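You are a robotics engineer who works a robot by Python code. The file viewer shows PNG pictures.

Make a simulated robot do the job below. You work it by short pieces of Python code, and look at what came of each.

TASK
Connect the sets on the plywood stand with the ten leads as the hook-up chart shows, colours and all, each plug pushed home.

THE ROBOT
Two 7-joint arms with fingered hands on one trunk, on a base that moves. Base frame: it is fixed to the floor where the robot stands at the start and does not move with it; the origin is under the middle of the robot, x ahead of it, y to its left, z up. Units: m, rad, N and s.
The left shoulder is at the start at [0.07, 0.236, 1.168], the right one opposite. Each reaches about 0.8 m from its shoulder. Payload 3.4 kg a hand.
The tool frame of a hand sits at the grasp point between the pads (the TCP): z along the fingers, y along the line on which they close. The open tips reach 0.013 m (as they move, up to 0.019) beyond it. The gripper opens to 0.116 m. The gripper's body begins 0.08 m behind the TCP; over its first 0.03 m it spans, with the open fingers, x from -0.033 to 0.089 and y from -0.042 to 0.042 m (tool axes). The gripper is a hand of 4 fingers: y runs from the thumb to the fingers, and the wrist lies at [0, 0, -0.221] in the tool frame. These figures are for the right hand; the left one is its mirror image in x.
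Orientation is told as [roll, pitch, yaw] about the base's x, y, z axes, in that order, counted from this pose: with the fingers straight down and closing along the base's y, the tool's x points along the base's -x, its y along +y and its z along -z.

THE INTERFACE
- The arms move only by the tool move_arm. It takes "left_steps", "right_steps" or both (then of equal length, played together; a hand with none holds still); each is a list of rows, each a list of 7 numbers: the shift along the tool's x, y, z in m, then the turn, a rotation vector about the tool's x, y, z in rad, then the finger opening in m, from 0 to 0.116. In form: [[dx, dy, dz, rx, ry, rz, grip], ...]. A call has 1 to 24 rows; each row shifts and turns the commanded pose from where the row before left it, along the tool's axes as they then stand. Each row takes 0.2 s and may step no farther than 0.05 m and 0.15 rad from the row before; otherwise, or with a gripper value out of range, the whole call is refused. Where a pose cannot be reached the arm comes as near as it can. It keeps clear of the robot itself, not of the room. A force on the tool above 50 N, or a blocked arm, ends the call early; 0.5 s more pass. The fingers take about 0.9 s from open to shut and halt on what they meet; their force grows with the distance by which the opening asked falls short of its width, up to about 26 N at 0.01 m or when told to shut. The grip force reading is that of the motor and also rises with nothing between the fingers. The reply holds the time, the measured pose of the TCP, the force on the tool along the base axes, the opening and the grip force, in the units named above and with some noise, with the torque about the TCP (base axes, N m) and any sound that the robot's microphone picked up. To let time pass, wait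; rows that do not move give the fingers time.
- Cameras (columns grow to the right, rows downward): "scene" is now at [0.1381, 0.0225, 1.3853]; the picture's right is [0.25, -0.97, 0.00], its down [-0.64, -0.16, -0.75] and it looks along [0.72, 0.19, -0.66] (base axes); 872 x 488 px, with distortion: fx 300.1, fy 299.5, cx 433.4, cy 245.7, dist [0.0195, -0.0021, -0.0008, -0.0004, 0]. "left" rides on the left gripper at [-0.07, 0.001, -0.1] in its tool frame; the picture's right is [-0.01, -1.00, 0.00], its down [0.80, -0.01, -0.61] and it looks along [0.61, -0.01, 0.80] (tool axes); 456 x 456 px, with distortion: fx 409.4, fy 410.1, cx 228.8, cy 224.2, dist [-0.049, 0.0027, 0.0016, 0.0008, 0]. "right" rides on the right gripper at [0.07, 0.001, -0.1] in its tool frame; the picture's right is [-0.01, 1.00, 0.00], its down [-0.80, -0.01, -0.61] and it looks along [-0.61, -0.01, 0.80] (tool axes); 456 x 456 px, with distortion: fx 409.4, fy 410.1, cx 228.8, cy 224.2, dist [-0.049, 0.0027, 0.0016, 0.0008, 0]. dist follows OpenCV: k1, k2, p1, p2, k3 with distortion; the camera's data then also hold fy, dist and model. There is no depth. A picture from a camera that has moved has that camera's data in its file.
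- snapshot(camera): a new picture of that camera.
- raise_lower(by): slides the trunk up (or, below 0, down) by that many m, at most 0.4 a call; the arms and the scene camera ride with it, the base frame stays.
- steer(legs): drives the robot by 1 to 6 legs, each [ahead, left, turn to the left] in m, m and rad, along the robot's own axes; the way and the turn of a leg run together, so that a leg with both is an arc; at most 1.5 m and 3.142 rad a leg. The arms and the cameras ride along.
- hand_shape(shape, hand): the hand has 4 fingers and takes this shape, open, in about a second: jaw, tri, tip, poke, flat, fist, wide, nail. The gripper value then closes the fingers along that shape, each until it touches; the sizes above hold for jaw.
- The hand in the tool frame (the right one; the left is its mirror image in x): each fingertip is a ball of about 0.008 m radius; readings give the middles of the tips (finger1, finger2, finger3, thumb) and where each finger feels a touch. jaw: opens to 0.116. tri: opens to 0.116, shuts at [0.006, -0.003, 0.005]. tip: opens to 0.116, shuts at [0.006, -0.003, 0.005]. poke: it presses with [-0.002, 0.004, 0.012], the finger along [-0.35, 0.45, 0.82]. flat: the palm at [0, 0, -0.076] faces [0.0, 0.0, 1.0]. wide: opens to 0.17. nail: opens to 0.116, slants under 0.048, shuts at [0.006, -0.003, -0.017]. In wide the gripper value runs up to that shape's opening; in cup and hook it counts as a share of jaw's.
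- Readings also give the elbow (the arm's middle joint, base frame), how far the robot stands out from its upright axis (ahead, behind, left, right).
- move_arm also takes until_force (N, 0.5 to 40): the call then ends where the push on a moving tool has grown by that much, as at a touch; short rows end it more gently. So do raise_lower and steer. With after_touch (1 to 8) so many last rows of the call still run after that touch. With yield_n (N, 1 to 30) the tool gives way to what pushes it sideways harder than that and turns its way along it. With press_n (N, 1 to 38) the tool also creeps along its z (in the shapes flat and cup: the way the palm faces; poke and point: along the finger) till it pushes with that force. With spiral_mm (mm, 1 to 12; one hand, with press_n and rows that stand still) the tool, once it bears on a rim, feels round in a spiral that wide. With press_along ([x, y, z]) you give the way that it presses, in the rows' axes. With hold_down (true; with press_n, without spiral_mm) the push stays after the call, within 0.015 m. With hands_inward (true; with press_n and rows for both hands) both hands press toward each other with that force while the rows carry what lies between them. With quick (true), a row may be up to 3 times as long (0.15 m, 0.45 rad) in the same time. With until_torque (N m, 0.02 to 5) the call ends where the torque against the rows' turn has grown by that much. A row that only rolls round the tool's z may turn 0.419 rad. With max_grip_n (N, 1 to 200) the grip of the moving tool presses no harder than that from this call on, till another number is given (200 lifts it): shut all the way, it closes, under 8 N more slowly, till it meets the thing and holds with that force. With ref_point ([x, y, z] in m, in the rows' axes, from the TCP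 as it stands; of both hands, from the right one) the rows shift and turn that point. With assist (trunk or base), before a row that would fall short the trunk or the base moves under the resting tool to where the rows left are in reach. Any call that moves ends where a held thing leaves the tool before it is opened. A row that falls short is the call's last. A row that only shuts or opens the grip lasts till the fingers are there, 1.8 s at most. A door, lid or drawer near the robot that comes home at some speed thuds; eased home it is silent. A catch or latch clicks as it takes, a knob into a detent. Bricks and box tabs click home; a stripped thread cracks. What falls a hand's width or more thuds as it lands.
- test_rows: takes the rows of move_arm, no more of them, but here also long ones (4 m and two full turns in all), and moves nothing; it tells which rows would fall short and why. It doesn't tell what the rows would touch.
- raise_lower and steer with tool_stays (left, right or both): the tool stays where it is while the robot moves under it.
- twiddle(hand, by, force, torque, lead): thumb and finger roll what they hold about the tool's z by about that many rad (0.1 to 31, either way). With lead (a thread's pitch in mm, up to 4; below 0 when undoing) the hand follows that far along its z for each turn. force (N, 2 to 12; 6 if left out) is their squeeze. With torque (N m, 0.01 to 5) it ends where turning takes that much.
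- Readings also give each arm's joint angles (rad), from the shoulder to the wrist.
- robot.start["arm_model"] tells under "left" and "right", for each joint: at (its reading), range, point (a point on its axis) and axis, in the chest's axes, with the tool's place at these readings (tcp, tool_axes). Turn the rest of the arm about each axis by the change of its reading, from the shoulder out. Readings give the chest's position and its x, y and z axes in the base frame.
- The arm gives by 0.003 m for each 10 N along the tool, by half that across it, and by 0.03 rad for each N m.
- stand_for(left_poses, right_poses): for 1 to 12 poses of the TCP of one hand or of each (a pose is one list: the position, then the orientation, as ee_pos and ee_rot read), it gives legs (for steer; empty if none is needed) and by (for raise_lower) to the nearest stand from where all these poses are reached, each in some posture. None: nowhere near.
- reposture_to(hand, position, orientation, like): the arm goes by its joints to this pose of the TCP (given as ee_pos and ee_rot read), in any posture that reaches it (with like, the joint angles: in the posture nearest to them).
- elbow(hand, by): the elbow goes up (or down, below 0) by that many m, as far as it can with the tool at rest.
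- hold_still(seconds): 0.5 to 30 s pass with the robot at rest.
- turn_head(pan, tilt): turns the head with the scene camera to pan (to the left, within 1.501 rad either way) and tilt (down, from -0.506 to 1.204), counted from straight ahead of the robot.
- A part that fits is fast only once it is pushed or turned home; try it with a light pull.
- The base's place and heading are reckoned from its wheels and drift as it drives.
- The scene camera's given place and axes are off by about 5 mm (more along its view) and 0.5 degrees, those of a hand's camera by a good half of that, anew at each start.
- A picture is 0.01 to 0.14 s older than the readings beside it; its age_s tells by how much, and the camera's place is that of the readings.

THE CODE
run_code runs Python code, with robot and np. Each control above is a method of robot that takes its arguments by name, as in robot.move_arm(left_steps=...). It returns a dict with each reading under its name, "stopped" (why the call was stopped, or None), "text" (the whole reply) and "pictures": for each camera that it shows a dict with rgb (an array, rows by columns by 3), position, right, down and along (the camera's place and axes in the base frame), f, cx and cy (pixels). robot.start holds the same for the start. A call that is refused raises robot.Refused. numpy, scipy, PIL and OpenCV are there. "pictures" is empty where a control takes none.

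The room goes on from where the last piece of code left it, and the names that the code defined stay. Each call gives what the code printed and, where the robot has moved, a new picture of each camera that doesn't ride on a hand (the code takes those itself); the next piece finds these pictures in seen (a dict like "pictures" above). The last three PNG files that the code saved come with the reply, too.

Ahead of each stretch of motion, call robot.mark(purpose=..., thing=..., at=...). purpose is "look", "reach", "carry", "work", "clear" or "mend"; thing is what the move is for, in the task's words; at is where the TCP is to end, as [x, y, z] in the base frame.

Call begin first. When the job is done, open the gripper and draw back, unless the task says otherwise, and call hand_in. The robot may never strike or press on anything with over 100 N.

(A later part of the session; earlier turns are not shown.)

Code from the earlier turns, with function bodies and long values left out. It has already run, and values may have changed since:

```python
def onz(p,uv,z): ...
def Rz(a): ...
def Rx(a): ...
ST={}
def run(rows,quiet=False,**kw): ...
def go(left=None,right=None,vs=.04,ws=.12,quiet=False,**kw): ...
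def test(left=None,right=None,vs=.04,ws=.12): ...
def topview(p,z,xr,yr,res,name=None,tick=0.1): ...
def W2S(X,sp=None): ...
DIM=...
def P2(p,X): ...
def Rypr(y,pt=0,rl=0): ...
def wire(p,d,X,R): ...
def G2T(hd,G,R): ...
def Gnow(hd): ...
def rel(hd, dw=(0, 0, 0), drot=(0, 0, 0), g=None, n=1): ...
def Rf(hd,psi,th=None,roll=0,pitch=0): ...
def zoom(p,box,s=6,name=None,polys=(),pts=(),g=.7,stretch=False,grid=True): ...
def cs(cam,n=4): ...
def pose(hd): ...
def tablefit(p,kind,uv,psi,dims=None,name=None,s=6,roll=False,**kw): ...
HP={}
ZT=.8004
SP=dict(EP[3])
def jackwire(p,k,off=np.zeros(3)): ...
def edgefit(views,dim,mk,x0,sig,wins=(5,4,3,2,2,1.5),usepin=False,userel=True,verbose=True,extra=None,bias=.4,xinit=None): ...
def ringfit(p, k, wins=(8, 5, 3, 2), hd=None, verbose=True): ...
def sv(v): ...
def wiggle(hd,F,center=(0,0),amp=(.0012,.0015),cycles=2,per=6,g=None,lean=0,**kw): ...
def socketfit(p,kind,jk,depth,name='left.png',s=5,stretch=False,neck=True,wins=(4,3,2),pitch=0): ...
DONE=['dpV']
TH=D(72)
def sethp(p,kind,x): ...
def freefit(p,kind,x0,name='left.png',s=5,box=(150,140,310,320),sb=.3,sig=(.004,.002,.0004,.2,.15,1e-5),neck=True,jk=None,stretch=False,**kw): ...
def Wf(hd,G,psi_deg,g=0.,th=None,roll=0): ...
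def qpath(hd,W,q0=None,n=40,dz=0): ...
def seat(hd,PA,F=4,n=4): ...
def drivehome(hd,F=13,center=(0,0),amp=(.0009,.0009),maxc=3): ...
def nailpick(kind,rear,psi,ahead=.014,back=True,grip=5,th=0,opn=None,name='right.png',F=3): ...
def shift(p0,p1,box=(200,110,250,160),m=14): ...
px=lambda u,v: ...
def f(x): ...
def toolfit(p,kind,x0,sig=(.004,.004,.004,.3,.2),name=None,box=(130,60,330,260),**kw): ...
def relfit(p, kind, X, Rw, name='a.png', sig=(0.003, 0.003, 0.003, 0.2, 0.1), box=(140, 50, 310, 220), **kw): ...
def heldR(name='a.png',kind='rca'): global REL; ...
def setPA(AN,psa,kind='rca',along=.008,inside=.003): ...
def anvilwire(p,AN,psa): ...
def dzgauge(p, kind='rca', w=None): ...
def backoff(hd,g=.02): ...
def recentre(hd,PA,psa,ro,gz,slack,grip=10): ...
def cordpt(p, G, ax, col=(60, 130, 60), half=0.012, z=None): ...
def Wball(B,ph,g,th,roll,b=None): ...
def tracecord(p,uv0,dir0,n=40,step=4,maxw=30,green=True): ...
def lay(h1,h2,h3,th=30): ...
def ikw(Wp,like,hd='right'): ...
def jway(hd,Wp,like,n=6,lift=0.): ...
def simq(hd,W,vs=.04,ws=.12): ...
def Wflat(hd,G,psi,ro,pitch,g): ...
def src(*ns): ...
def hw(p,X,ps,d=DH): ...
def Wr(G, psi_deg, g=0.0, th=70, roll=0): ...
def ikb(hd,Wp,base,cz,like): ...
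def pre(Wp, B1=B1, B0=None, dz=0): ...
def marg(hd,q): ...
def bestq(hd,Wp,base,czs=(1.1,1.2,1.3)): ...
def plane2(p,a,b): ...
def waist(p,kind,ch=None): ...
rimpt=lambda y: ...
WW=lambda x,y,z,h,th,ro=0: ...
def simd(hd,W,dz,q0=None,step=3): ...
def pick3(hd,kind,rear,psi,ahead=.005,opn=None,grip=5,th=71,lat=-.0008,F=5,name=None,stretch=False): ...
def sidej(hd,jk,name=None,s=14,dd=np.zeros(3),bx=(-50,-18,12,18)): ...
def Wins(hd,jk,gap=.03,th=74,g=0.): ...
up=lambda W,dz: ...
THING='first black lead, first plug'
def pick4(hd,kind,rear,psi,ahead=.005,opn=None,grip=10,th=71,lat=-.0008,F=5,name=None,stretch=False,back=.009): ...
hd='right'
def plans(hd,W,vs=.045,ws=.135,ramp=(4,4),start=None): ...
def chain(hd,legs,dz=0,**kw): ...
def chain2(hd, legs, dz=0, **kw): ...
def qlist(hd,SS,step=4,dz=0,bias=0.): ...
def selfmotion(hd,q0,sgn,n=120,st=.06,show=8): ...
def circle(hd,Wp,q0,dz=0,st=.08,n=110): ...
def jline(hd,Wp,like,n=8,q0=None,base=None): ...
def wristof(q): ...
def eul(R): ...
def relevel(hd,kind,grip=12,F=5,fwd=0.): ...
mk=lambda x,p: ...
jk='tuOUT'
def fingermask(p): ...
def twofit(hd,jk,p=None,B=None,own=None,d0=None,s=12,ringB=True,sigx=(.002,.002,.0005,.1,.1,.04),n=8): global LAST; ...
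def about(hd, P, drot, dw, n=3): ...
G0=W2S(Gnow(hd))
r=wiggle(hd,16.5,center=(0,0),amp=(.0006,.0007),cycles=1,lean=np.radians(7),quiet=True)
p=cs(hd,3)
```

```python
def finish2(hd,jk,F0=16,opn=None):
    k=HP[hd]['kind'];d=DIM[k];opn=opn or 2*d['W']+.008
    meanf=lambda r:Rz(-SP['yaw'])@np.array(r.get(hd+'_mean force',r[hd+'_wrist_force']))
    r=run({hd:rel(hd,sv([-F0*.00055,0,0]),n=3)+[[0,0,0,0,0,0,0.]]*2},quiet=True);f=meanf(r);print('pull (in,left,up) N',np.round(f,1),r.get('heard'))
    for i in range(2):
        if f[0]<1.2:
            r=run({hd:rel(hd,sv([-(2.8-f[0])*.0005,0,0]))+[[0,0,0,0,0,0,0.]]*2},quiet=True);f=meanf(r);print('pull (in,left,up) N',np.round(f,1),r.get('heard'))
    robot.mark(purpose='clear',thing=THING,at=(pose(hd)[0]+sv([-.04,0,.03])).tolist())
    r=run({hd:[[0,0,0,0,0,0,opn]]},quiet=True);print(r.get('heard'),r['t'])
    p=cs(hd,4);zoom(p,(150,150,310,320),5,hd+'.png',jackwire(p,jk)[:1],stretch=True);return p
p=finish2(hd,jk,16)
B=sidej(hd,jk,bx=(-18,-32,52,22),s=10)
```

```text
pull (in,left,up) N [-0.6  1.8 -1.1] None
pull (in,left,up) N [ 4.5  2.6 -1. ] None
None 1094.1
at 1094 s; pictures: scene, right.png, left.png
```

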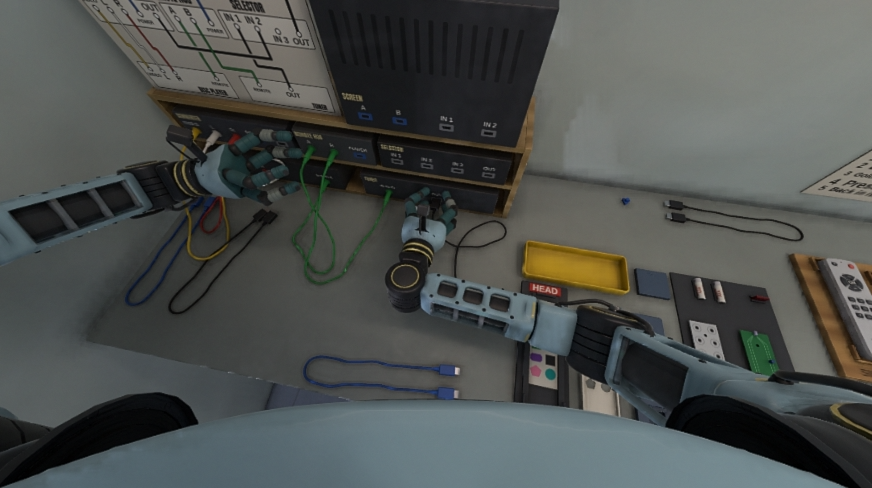

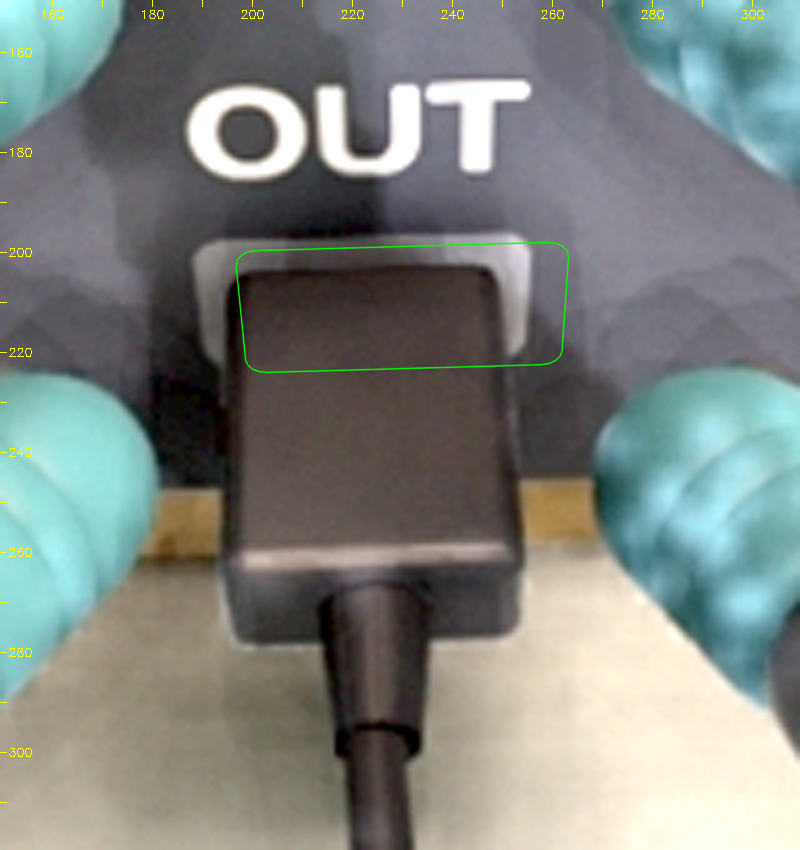

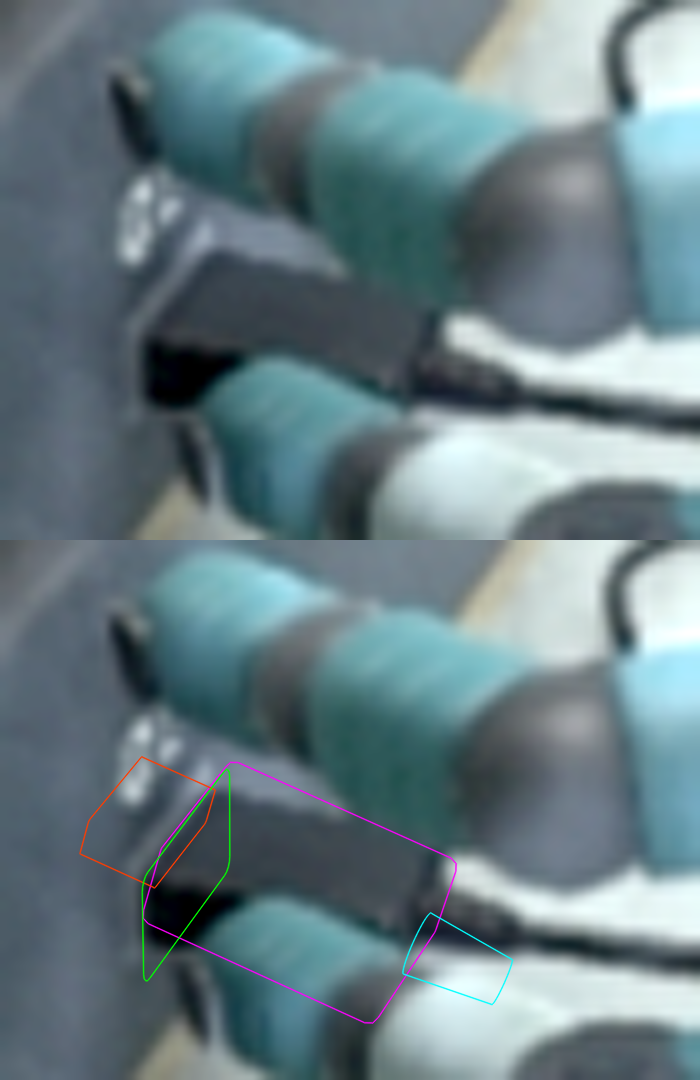

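```python
DONE.append(jk);HP.pop(hd)
o,R=pose(hd)
W=[(o+sv([-.025,0,.006]),R,.028),Wf(hd,[.76,-.04,.885],15,.028,72),Wf(hd,[.72,-.09,.92],35,.028,65)]
r=test(right=W)
r=go(right=W,vs=.03)
p=cs(hd,3);zoom(p,(0,0,456,456),2,'right.png')
S=cs('scene',8);topview(S,ZT+.004,(.5,.95),(-.3,.2),.0006,'a.png',tick=.05)
B=cs('left',4);zoom(B,(0,0,456,456),2,'left.png',sum([jackwire(B,k)[:1] for k in('tuOUT','selIN1','selIN2','selOUT','scrIN2','scrB','scrA')],[]))
for k in('selIN1','selIN2','selOUT','scrB','scrA'): print(k,ringfit(B,k,wins=(3,2,1.5),verbose=False))
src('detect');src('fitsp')
```

```text
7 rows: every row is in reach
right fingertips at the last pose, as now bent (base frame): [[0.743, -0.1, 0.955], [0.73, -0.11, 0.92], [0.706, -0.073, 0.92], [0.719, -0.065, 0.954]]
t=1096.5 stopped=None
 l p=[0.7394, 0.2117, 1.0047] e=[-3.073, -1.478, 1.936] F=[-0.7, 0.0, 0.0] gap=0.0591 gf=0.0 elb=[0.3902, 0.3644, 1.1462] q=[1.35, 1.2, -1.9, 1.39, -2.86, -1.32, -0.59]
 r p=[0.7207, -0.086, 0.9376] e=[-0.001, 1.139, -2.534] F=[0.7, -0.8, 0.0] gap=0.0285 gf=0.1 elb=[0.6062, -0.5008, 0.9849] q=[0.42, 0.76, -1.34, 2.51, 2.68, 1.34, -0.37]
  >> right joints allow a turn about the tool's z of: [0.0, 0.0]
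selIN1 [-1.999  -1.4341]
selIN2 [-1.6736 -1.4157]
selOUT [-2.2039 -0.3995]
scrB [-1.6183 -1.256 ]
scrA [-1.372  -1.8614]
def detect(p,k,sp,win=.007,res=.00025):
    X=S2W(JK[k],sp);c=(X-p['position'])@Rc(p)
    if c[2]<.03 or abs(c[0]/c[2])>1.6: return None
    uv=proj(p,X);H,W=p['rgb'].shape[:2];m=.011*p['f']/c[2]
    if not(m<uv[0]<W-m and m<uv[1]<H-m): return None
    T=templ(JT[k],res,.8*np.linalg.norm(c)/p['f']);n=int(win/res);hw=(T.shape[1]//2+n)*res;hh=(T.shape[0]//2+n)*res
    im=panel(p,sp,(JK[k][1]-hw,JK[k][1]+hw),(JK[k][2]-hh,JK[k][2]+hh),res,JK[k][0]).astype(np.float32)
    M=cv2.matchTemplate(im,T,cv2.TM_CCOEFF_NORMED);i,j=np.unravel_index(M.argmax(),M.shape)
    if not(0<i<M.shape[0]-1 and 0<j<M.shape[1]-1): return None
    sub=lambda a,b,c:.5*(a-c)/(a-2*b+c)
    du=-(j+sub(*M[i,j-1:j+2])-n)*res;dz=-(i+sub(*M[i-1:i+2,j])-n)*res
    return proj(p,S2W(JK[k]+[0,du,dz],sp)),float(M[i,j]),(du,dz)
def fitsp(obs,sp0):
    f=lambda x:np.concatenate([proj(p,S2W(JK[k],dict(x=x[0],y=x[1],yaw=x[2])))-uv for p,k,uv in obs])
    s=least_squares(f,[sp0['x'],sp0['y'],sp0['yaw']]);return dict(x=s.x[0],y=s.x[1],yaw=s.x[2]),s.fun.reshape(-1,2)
at 1096 s; pictures: scene, right.png, a.png, left.png
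```

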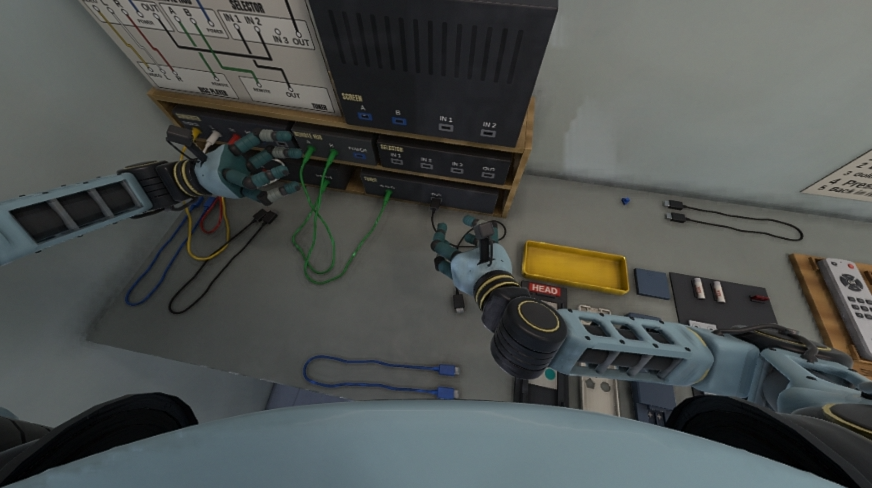

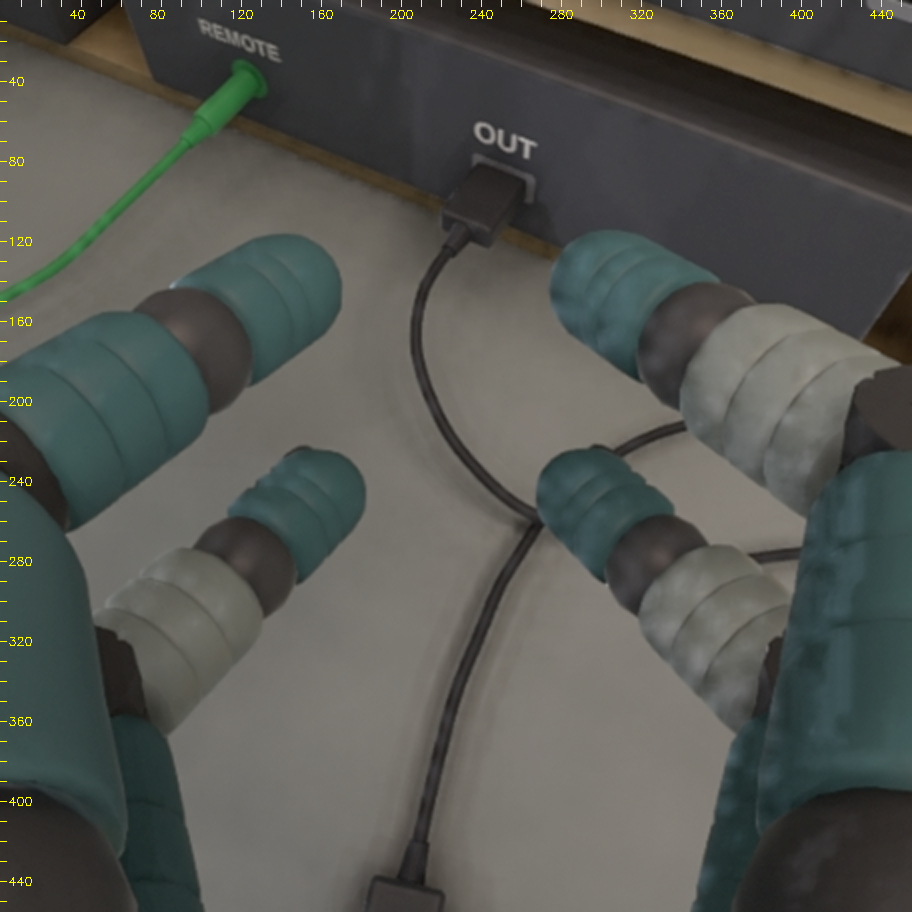

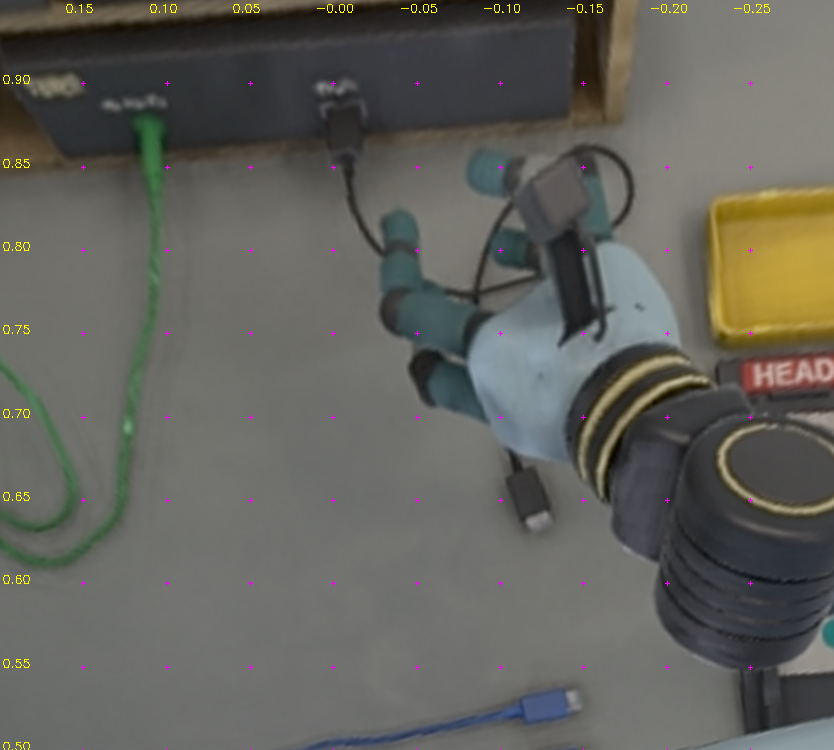

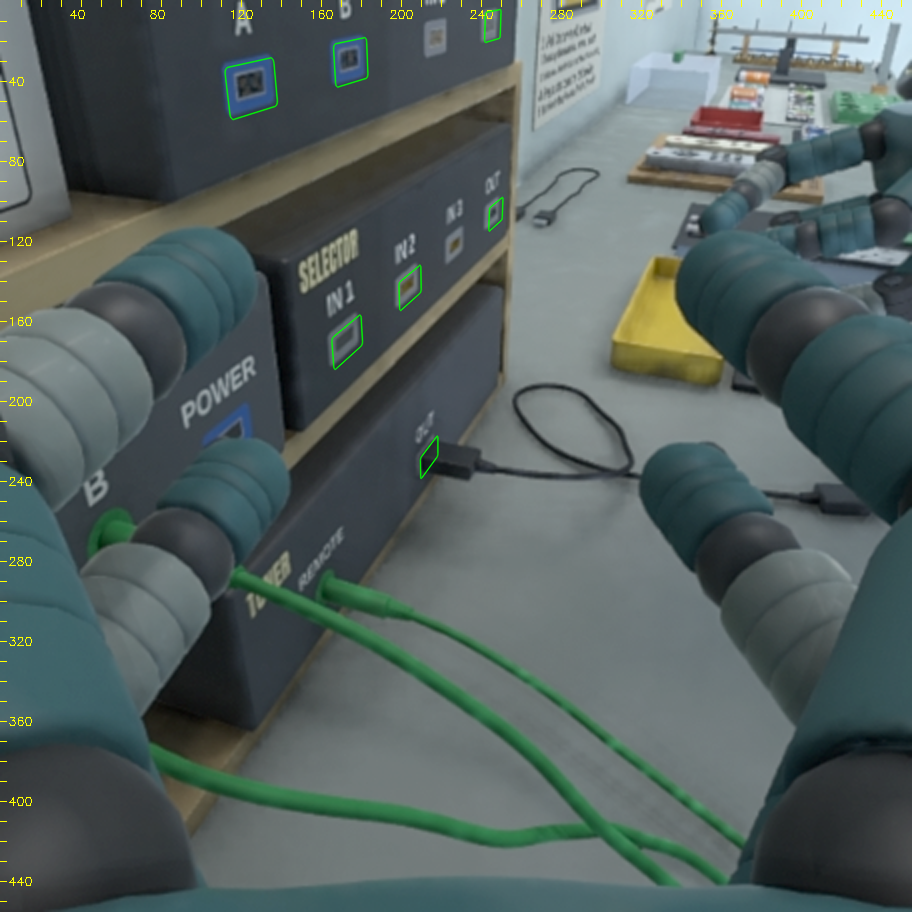

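```python
THING='first black lead, second plug'
XB=onz(p,(203,441),ZT+.0075);print(XB)
mk=lambda x,p:(DIM['hdmi'],np.array([x[0],x[1],ZT+.0052]),Rypr(x[2]))
xx,M=edgefit([p,S],None,mk,[XB[0],XB[1],np.radians(198)],[.004,.004,.2],usepin=True,wins=(3,2,1.5));print(xx[:2],np.degrees(xx[2]))
c=P2(S,mk(xx,S)[1])[0];zoom(S,(c[0]-30,c[1]-30,c[0]+30,c[1]+30),10,'a.png',wire(S,*mk(xx,S)))
XB=mk(xx,S)[1];psB=xx[2]
def Wtip(hd,T,h,th,g,side=1,roll=0):
    # pose that puts the lower left (side=1) or right (-1) fingertip at T
    R=Rf(hd,np.radians(h),np.radians(th),np.radians(roll));lat=Rz(np.radians(h))@Rx(np.radians(roll))@[0,side*(g/2+.008),0]
    return (G2T(hd,np.array(T)-lat,R),R,g)
T0=XB+Rz(psB)@[.014,.0096+.008+.008,0];print(T0)
g=.045;z=ZT+.0105
W=[Wtip(hd,[T0[0],T0[1],.86],80,55,g,roll=-7),Wtip(hd,[T0[0],T0[1],z],95,55,g,roll=-7),Wtip(hd,[.648,-.085,z],97,56,g,roll=-7),Wtip(hd,[.66,-.045,z],100,60,g,roll=-7),Wtip(hd,[.685,-.01,z],103,65,g,roll=-7)]
r=test(right=W);qpath(hd,W)
```

```text
[ 0.6639 -0.1092  0.8079]
edges 83 med 0.46 outl 0.24 bias 0.33; [ 0.6642 -0.11  ] 203.56105981065633
[ 0.6616 -0.139   0.8056]
14 rows: right hand would fall short: row 1, 2, 3, 4, 5 (row 1: joint 4 at its end (1 is at the shoulder); short by 0.01 m and 0.052 rad; another posture of the arm reaches the last pose; with assist the robot looks for a place from which the rows are in reach)
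right fingertips at the last pose, as now bent (base frame): [[0.727, 0.013, 0.853], [0.735, -0.002, 0.819], [0.692, -0.011, 0.814], [0.685, 0.004, 0.848]]
[ 0.72 -0.09  0.94] [ 0.43  0.76 -1.34  2.51  2.69  1.34 -0.38] 0.0000 [ 0.61 -0.5   0.99]
[ 0.7  -0.12  0.92] [ 0.58  1.18 -1.43  2.51  2.86  0.72 -0.43] 0.0250 [ 0.61 -0.57  1.07]
[ 0.69 -0.14  0.87] [ 1.65  1.2  -2.46  2.41  2.85  0.26 -0.35] 0.0000 [ 0.65 -0.57  1.17]
[ 0.68 -0.05  0.83] [ 1.32  0.84 -2.12  2.06  2.73  0.04 -0.27] 0.0000 [ 0.71 -0.49  1.12]
[0.71 0.   0.83] [ 1.1   0.72 -1.84  1.78  2.7  -0.21 -0.31] 0.0000 [ 0.7  -0.46  1.07]
at 1096 s; pictures: scene, a.png
```

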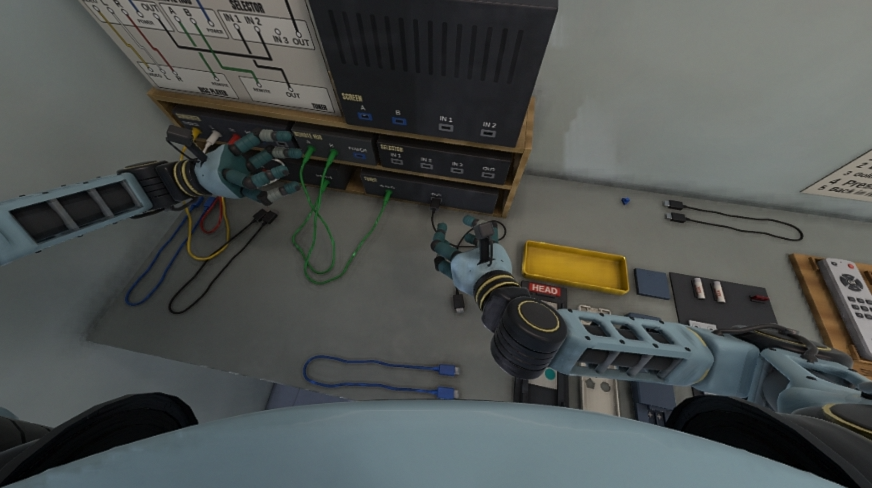

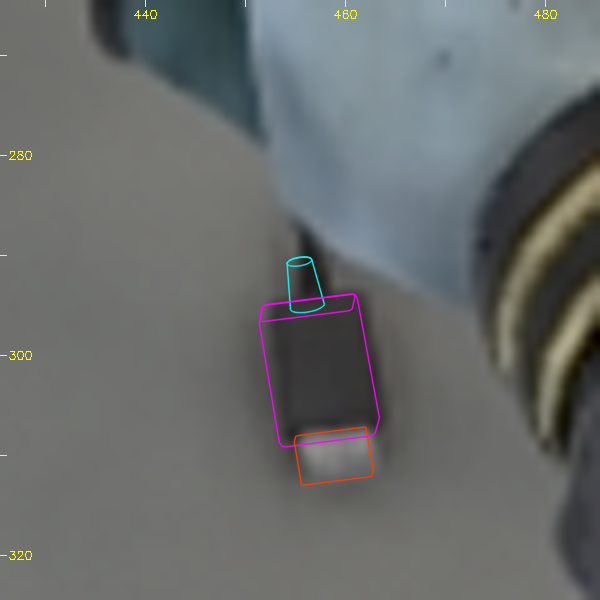

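```python
T0=XB+Rz(psB)@[.012,.0096+.008+.006,0]
W0_=[Wf(hd,[.73,-.105,.875],68,.04,65),Wtip(hd,[T0[0],T0[1],.835],95,57,g,roll=-7),Wtip(hd,[T0[0],T0[1],z],96,55,g,roll=-7)]
W1_=[Wtip(hd,[.648,-.09,z],97,56,g,roll=-7),Wtip(hd,[.657,-.05,z],100,60,g,roll=-7)]
r=test(right=W0_+W1_)
if 'every row' in r['text']:
    robot.mark(purpose='mend',thing=THING,at=W0_[-1][0].tolist())
    r=go(right=W0_,vs=.025)
    p=cs(hd,2);zoom(p,(0,0,456,456),2,'right.png')
    B=cs('left',3);zoom(B,(200,120,456,360),4,'left.png')
```

```text
13 rows: right hand would fall short: row 1 (row 1: joint 4 at its end (1 is at the shoulder); short by 0.005 m and 0.052 rad; another posture of the arm reaches the last pose; with assist the robot looks for a place from which the rows are in reach)
right fingertips at the last pose, as now bent (base frame): [[0.701, -0.027, 0.852], [0.708, -0.045, 0.819], [0.665, -0.051, 0.813], [0.657, -0.033, 0.846]]
at 1096 s; pictures: scene
```

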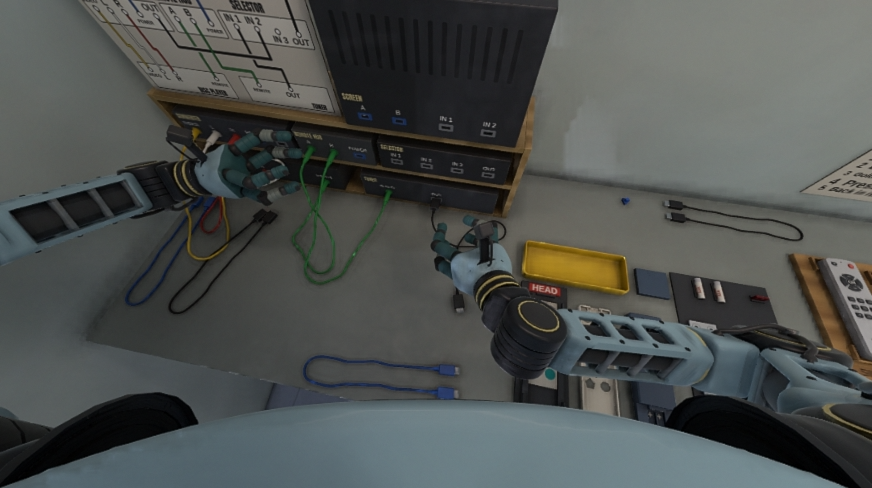

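```python
W0_[0]=Wf(hd,[.742,-.095,.865],66,.04,66)
r=test(right=W0_+W1_)
robot.mark(purpose='mend',thing=THING,at=W0_[-1][0].tolist())
r=go(right=W0_,vs=.025)
p=cs(hd,2);zoom(p,(0,0,456,456),2,'right.png')
B=cs('left',3);zoom(B,(200,120,456,360),4,'left.png')
```

```text
13 rows: every row is in reach
right fingertips at the last pose, as now bent (base frame): [[0.701, -0.027, 0.852], [0.708, -0.045, 0.819], [0.665, -0.051, 0.813], [0.658, -0.034, 0.846]]
t=1099.2 stopped=None
 l p=[0.7394, 0.2112, 1.0049] e=[-3.078, -1.477, 1.937] F=[0.4, -0.6, -0.2] gap=0.0591 gf=0.2 elb=[0.3876, 0.3604, 1.1451] q=[1.35, 1.2, -1.9, 1.39, -2.86, -1.32, -0.6]
 r p=[0.6887, -0.1291, 0.8333] e=[0.207, 0.951, -1.3] F=[-0.2, -0.2, 0.2] gap=0.0444 gf=0.1 elb=[0.6683, -0.555, 1.1471] q=[1.46, 1.12, -2.3, 2.19, 2.83, -0.01, -0.45]
  >> right joints allow a turn about the tool's z of: [3.491, -3.665]
at 1099 s; pictures: scene, right.png, left.png
```

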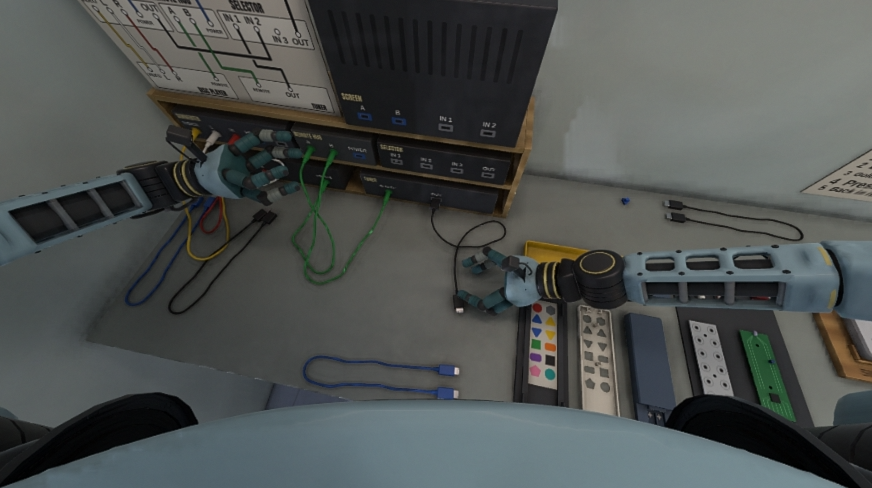

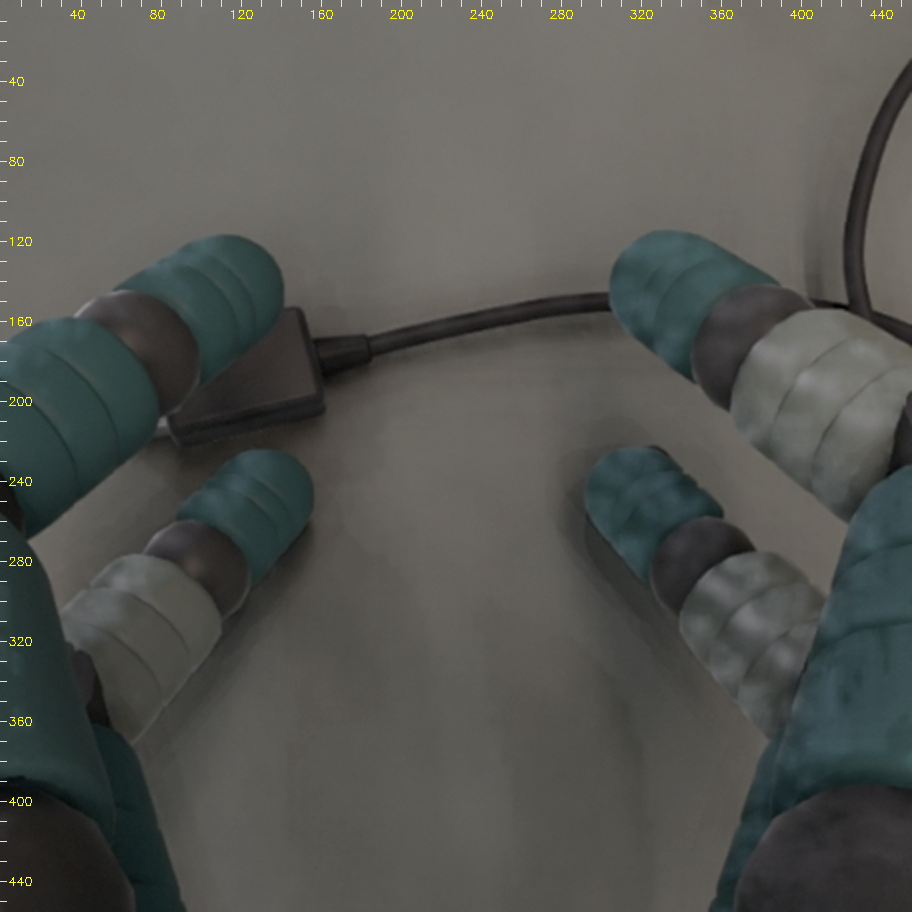

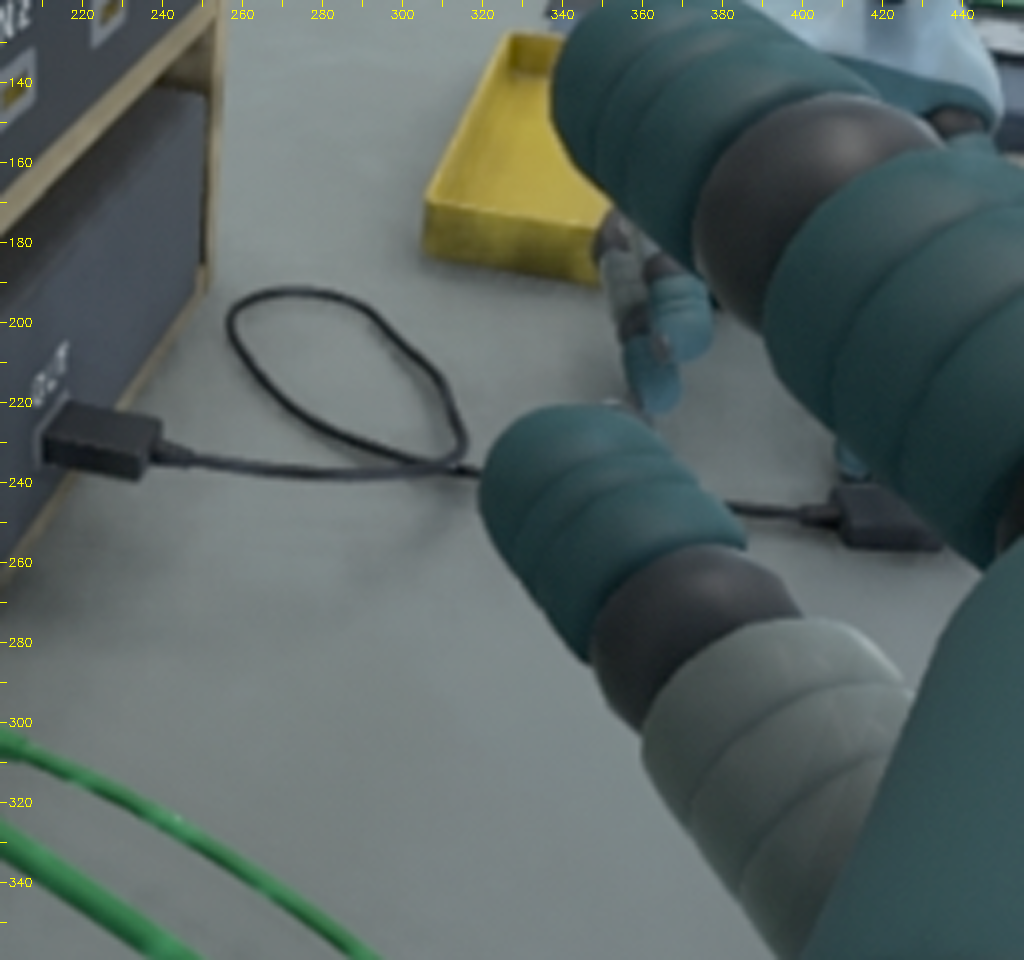

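```python
z=ZT+.010
W1_=[Wtip(hd,[.649,-.10,z],97,56,g,roll=-7),Wtip(hd,[.652,-.06,z],99,59,g,roll=-7)]
robot.mark(purpose='mend',thing=THING,at=W1_[-1][0].tolist())
r=go(right=W1_,vs=.012)
p=cs(hd,2);zoom(p,(0,0,456,456),2,'right.png')
```

```text
t=1101.2 stopped=None
 l p=[0.7394, 0.2116, 1.0048] e=[-3.076, -1.477, 1.935] F=[0.1, -1.2, -0.3] gap=0.0591 gf=0.1 elb=[0.3876, 0.3604, 1.1451] q=[1.35, 1.2, -1.9, 1.39, -2.86, -1.32, -0.6]
 r p=[0.678, -0.049, 0.8328] e=[0.234, 1.017, -1.212] F=[-0.2, 0.3, -0.2] gap=0.0444 gf=0.0 elb=[0.7052, -0.4968, 1.1116] q=[1.29, 0.86, -2.1, 2.07, 2.81, 0.05, -0.38]
  >> right joints allow a turn about the tool's z of: [3.316, -3.84]
at 1101 s; pictures: scene, right.png
```

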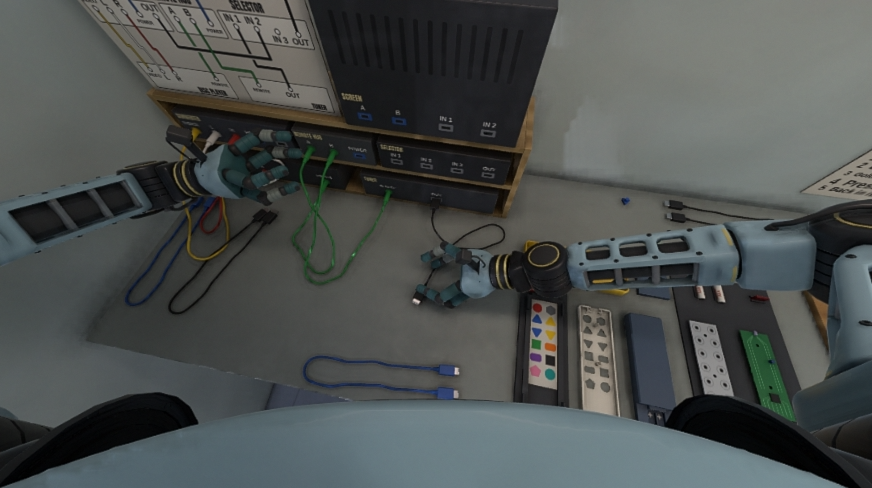

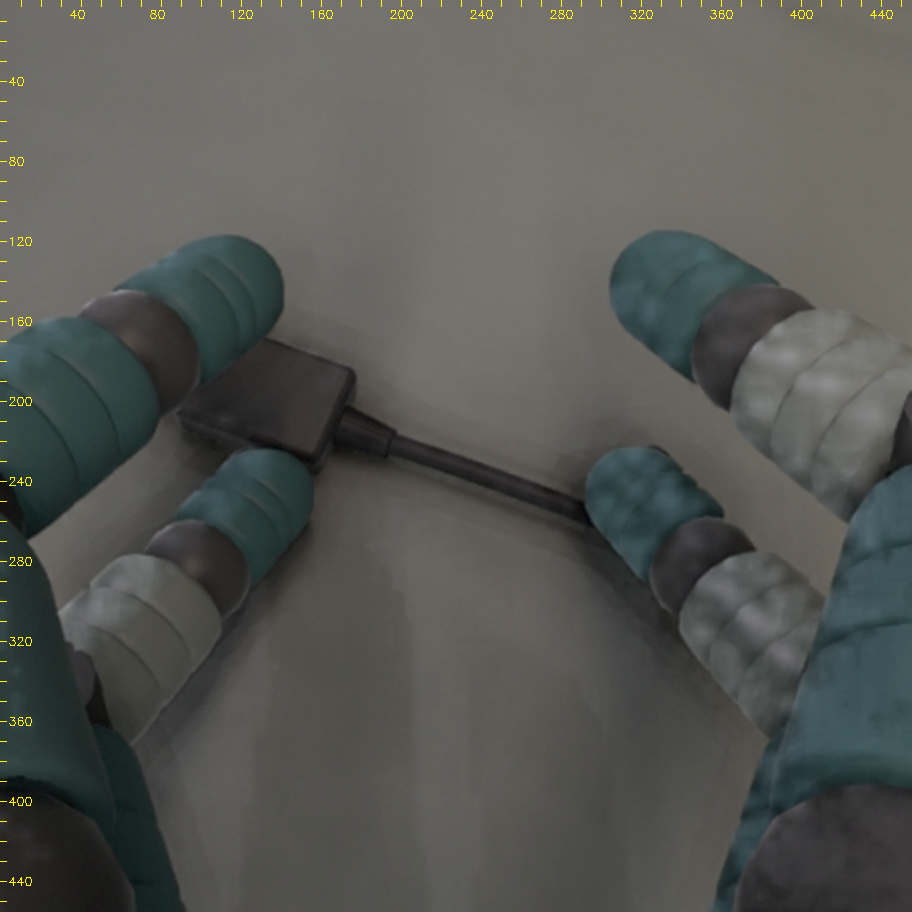

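```python
W2_=[Wtip(hd,[.664,-.024,z],101,63,.042,roll=-7),Wtip(hd,[.690,.005,z],104,68,.036,roll=-6)]
r=test(right=W2_)
r=go(right=W2_,vs=.011)
p=cs(hd,2);zoom(p,(0,0,456,456),2,'right.png')
```

```text
3 rows: every row is in reach
right fingertips at the last pose, as now bent (base frame): [[0.738, 0.031, 0.853], [0.745, 0.017, 0.818], [0.687, 0.004, 0.812], [0.68, 0.017, 0.847]]
t=1103.4 stopped=None
 l p=[0.7394, 0.2117, 1.0047] e=[-3.075, -1.479, 1.936] F=[-0.2, -0.1, -0.4] gap=0.0591 gf=0.0 elb=[0.3876, 0.3604, 1.1451] q=[1.35, 1.2, -1.9, 1.39, -2.86, -1.32, -0.59]
 r p=[0.7132, 0.0133, 0.8346] e=[0.267, 1.174, -1.075] F=[0.3, -0.2, 0.3] gap=0.0363 gf=0.0 elb=[0.6956, -0.4579, 1.0504] q=[0.96, 0.7, -1.68, 1.71, 2.55, -0.32, -0.22]
  >> right joints allow a turn about the tool's z of: [3.491, -3.142]
at 1103 s; pictures: scene, right.png
```

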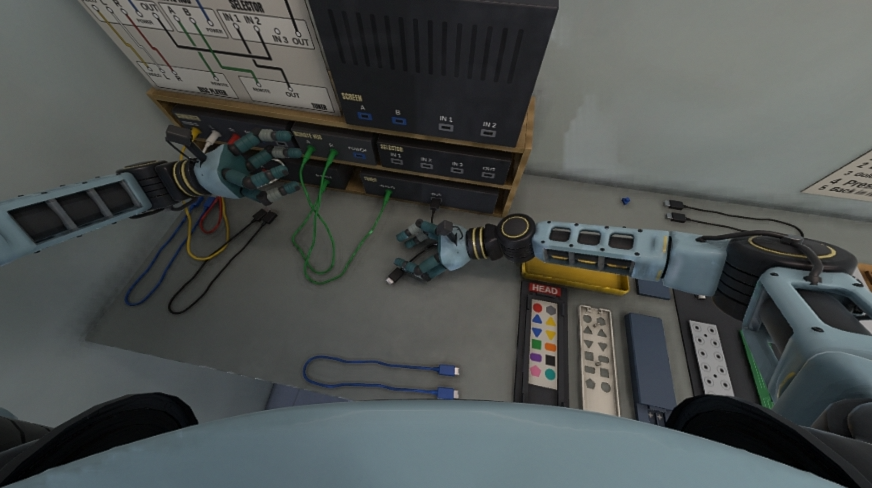

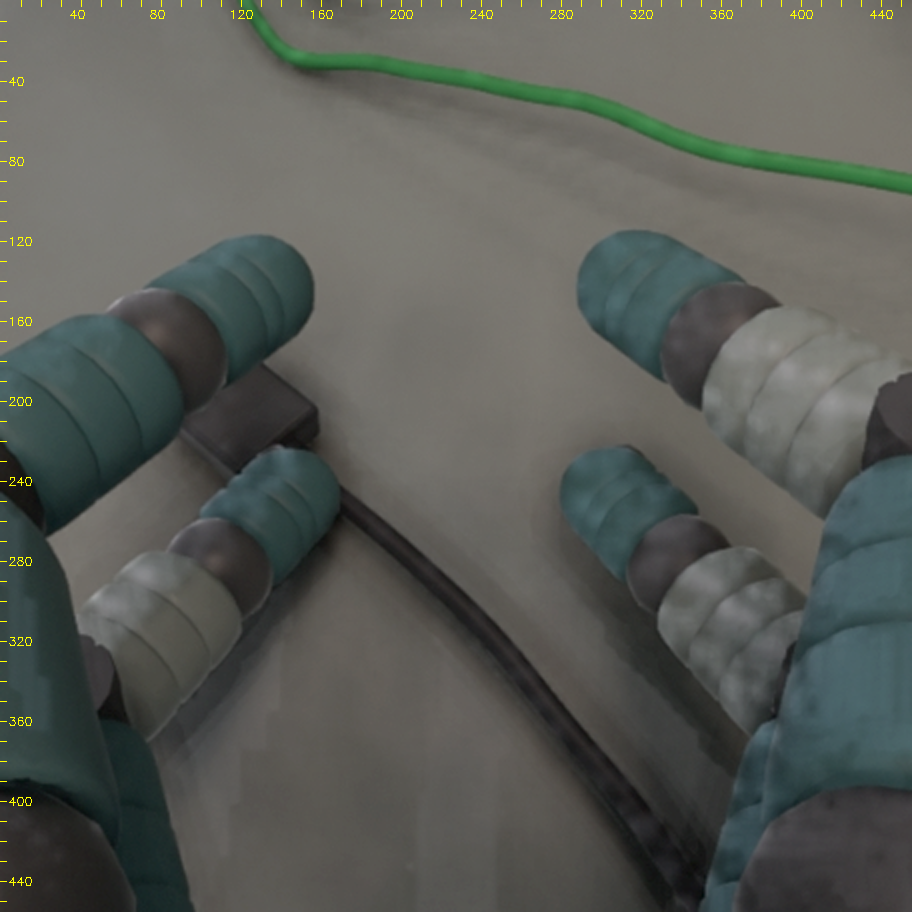

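```python
S=cs('scene',4);B=cs('left',3)
XB=onz(p,(140,228),ZT+.0052)
xx,M=edgefit([p,S],None,mk,[XB[0],XB[1],np.radians(147)],[.004,.004,.2],usepin=True,wins=(4,3,2,1.5));print(xx[:2],np.degrees(xx[2]))
c=P2(S,mk(xx,S)[1])[0];zoom(S,(c[0]-30,c[1]-30,c[0]+30,c[1]+30),10,'a.png',wire(S,*mk(xx,S)))
zoom(p,(60,150,200,280),6,'right.png',wire(p,*mk(xx,p)))
XB=mk(xx,S)[1];psB=xx[2]
o,R=pose(hd);print([np.round(Rz(-psB)@(o+R@np.array(t)-XB)*1e3,1) for t in ST['right_fingertips']])
```

```text
edges 96 med 0.32 outl 0.09 bias -0.44; [0.6834 0.0159] 152.7853703640493
[array([-38.9, -35.6,  47.6]), array([-51.3, -26.9,  13.2]), array([-12.4,   7.1,   6.7]), array([-0.3, -0.4, 43.3])]
at 1103 s; pictures: a.png, right.png
```

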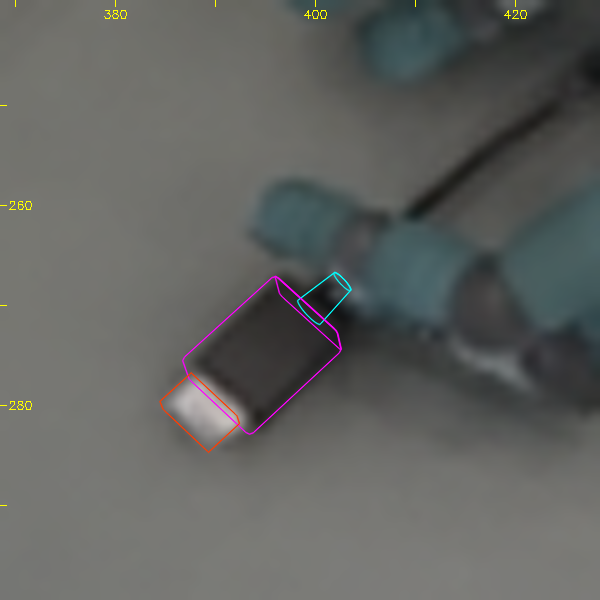

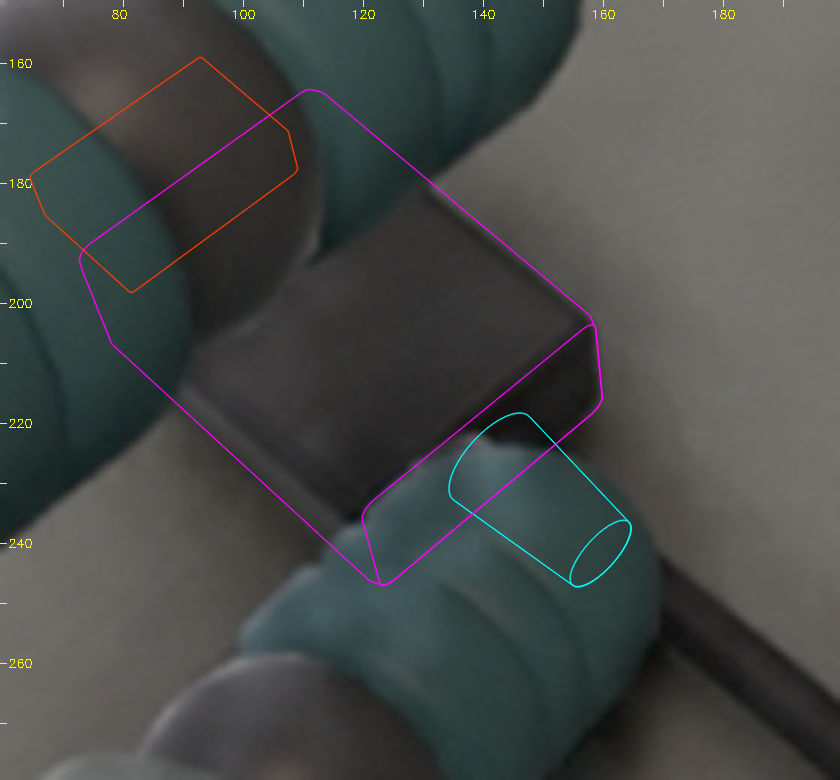

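```python
z=ZT+.009
pl=lambda a,b:np.r_[(XB+Rz(psB)@[a,b,0])[:2],z]
T1=pl(.019,.021);T2=T1+Rz(np.radians(60))@[.035,0,0];T3=T2+Rz(np.radians(42))@[.035,0,0]
W=[Wtip(hd,pl(-.010,.019),104,68,.036,roll=-5),Wtip(hd,pl(.004,.023),105,68,.036,roll=-5),Wtip(hd,T1,106,69,.036,roll=-5),Wtip(hd,T2,108,69,.034,roll=-4),Wtip(hd,T3,110,69,.032,roll=-3)]
r=test(right=W);print(T1,T3,W[-1][0]-W[-1][1][:,2]*.221)
r=go(right=W,vs=.010,until_force=6)
p=cs(hd,2);zoom(p,(0,0,456,456),2,'right.png')
```

```text
4 rows: every row is in reach
right fingertips at the last pose, as now bent (base frame): [[0.74, 0.09, 0.846], [0.747, 0.078, 0.811], [0.698, 0.06, 0.808], [0.692, 0.072, 0.844]]
[0.6569 0.0059 0.8094] [0.7004 0.0597 0.8094] [ 0.7876 -0.1249  0.9089]
t=1108.7 stopped=None
 l p=[0.7393, 0.2118, 1.0047] e=[-3.076, -1.477, 1.936] F=[0.2, -0.4, -1.1] gap=0.0591 gf=0.1 elb=[0.3876, 0.3604, 1.1451] q=[1.35, 1.2, -1.9, 1.39, -2.86, -1.32, -0.6]
 r p=[0.7205, 0.0697, 0.8305] e=[0.156, 1.198, -1.08] F=[0.1, 0.1, 0.1] gap=0.0333 gf=0.0 elb=[0.6981, -0.3897, 1.0258] q=[0.92, 0.45, -1.55, 1.42, 2.42, -0.52, -0.1]
  >> right joints allow a turn about the tool's z of: [3.316, -3.142]
at 1109 s; pictures: scene, right.png
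```

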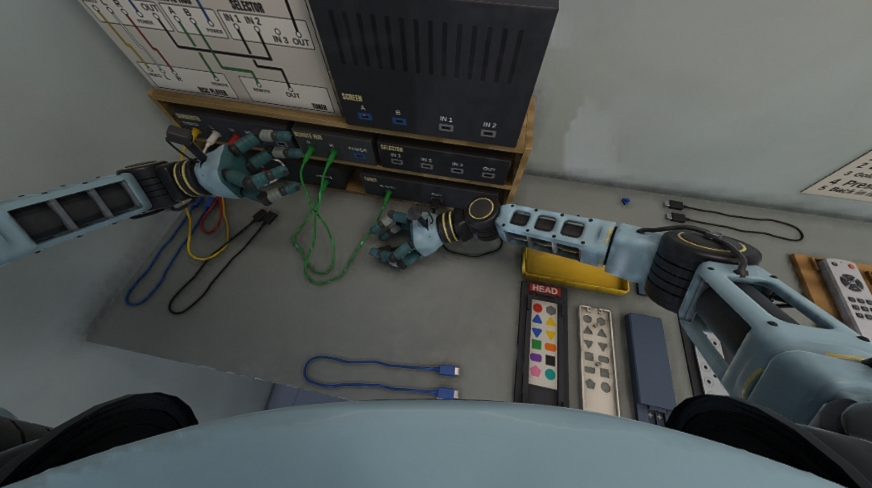

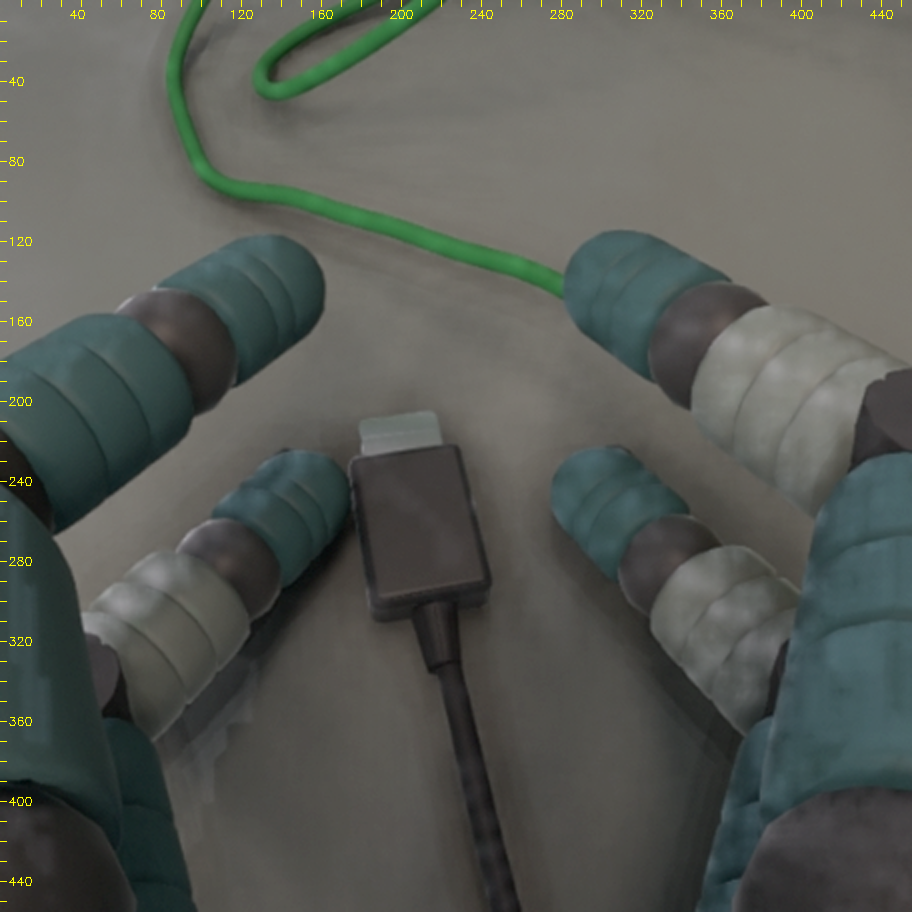

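```python
X,psi=tablefit(p,'hdmi',(215,302),np.radians(119),name='a.png',usepin=True)
def pinch(hd,kind,rear,psi,h,ahead=.0045,opn=None,grip=12,th=71,lat=-.0008,F=5,vs=.007):
    # from a pose with the plug already between the open tips; h is the hand's heading
    d=DIM[kind];opn=opn or 2*d['W']+.006
    Rp=Rf(hd,h,np.radians(th));G=rear+Rz(psi)@[ahead,lat,0];G[2]=ZT+.0085
    robot.mark(purpose='reach',thing=THING,at=G2T(hd,G,Rp).tolist())
    r=go(**{hd:[(G2T(hd,G+[0,0,.001],Rp),Rp,opn)]},vs=vs,ws=.05,until_force=5,quiet=True)
    if r['stopped']: return cs(hd,3)
    e=G-Gnow(hd);print('off',np.round(Rz(-psi)@e*1e3,1),end=' ');e[2]=0
    dn=(pose(hd)[1].T@[0,0,-1.]).tolist()
    r=run({hd:rel(hd,e if np.linalg.norm(e)>.001 else e*0,g=opn)+[[0,0,0,0,0,0,opn]]*1+[[0,0,0,0,0,0,0.]]*2},press_n=F,press_along=dn,max_grip_n=grip,quiet=True)
    p=cs(hd,3);print('G',Gnow(hd),r[hd+'_wrist_force'],r.get(hd+'_touch'),r[hd+'_fingertips'],r['t'])
    x=freefit(p,kind,[ahead,0,d['H']-.0075,psi-h,np.radians(th)-TH,0],sig=(.004,.002,.0003,.1,.01),name=hd+'.png',usepin=True,neck=False);sethp(p,kind,x);return p
h=min(psi,np.radians(113.5));Wp=Wf(hd,X+Rz(psi)@[.0045,0,.003],np.degrees(h),0,71);print('wrist',W2S(Wp[0]-Wp[1][:,2]*.221))
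p=pinch(hd,'hdmi',X,psi,h)
```

```text
edges 215 med 0.36 outl 0.08 bias 0.44; hdmi rear [0.725  0.0522 0.8056] psi 120.9
wrist [-0.0633 -0.3748  0.8998]
off [ 0.3  0.1 -1.4] G [0.7241 0.0569 0.8078] [1.1, -0.4, 3.7] [None, [-0.0205, 0.0103, 0.0064], [-0.0191, -0.0111, 0.0052], None] [[0.0187, 0.0076, 0.0041], [-0.0192, 0.0144, 0.0042], [-0.0189, -0.0162, 0.0042], [0.0189, -0.0045, 0.0029]] 1112.3
edges 141 med 0.27 outl 0.06 bias 0.36; right hdmi ahead,left,dz mm [ 5.4   1.13 -2.3 ] ypr [ 5.3 -1.1 -0. ]
at 1112 s; pictures: scene, a.png, right.png
```

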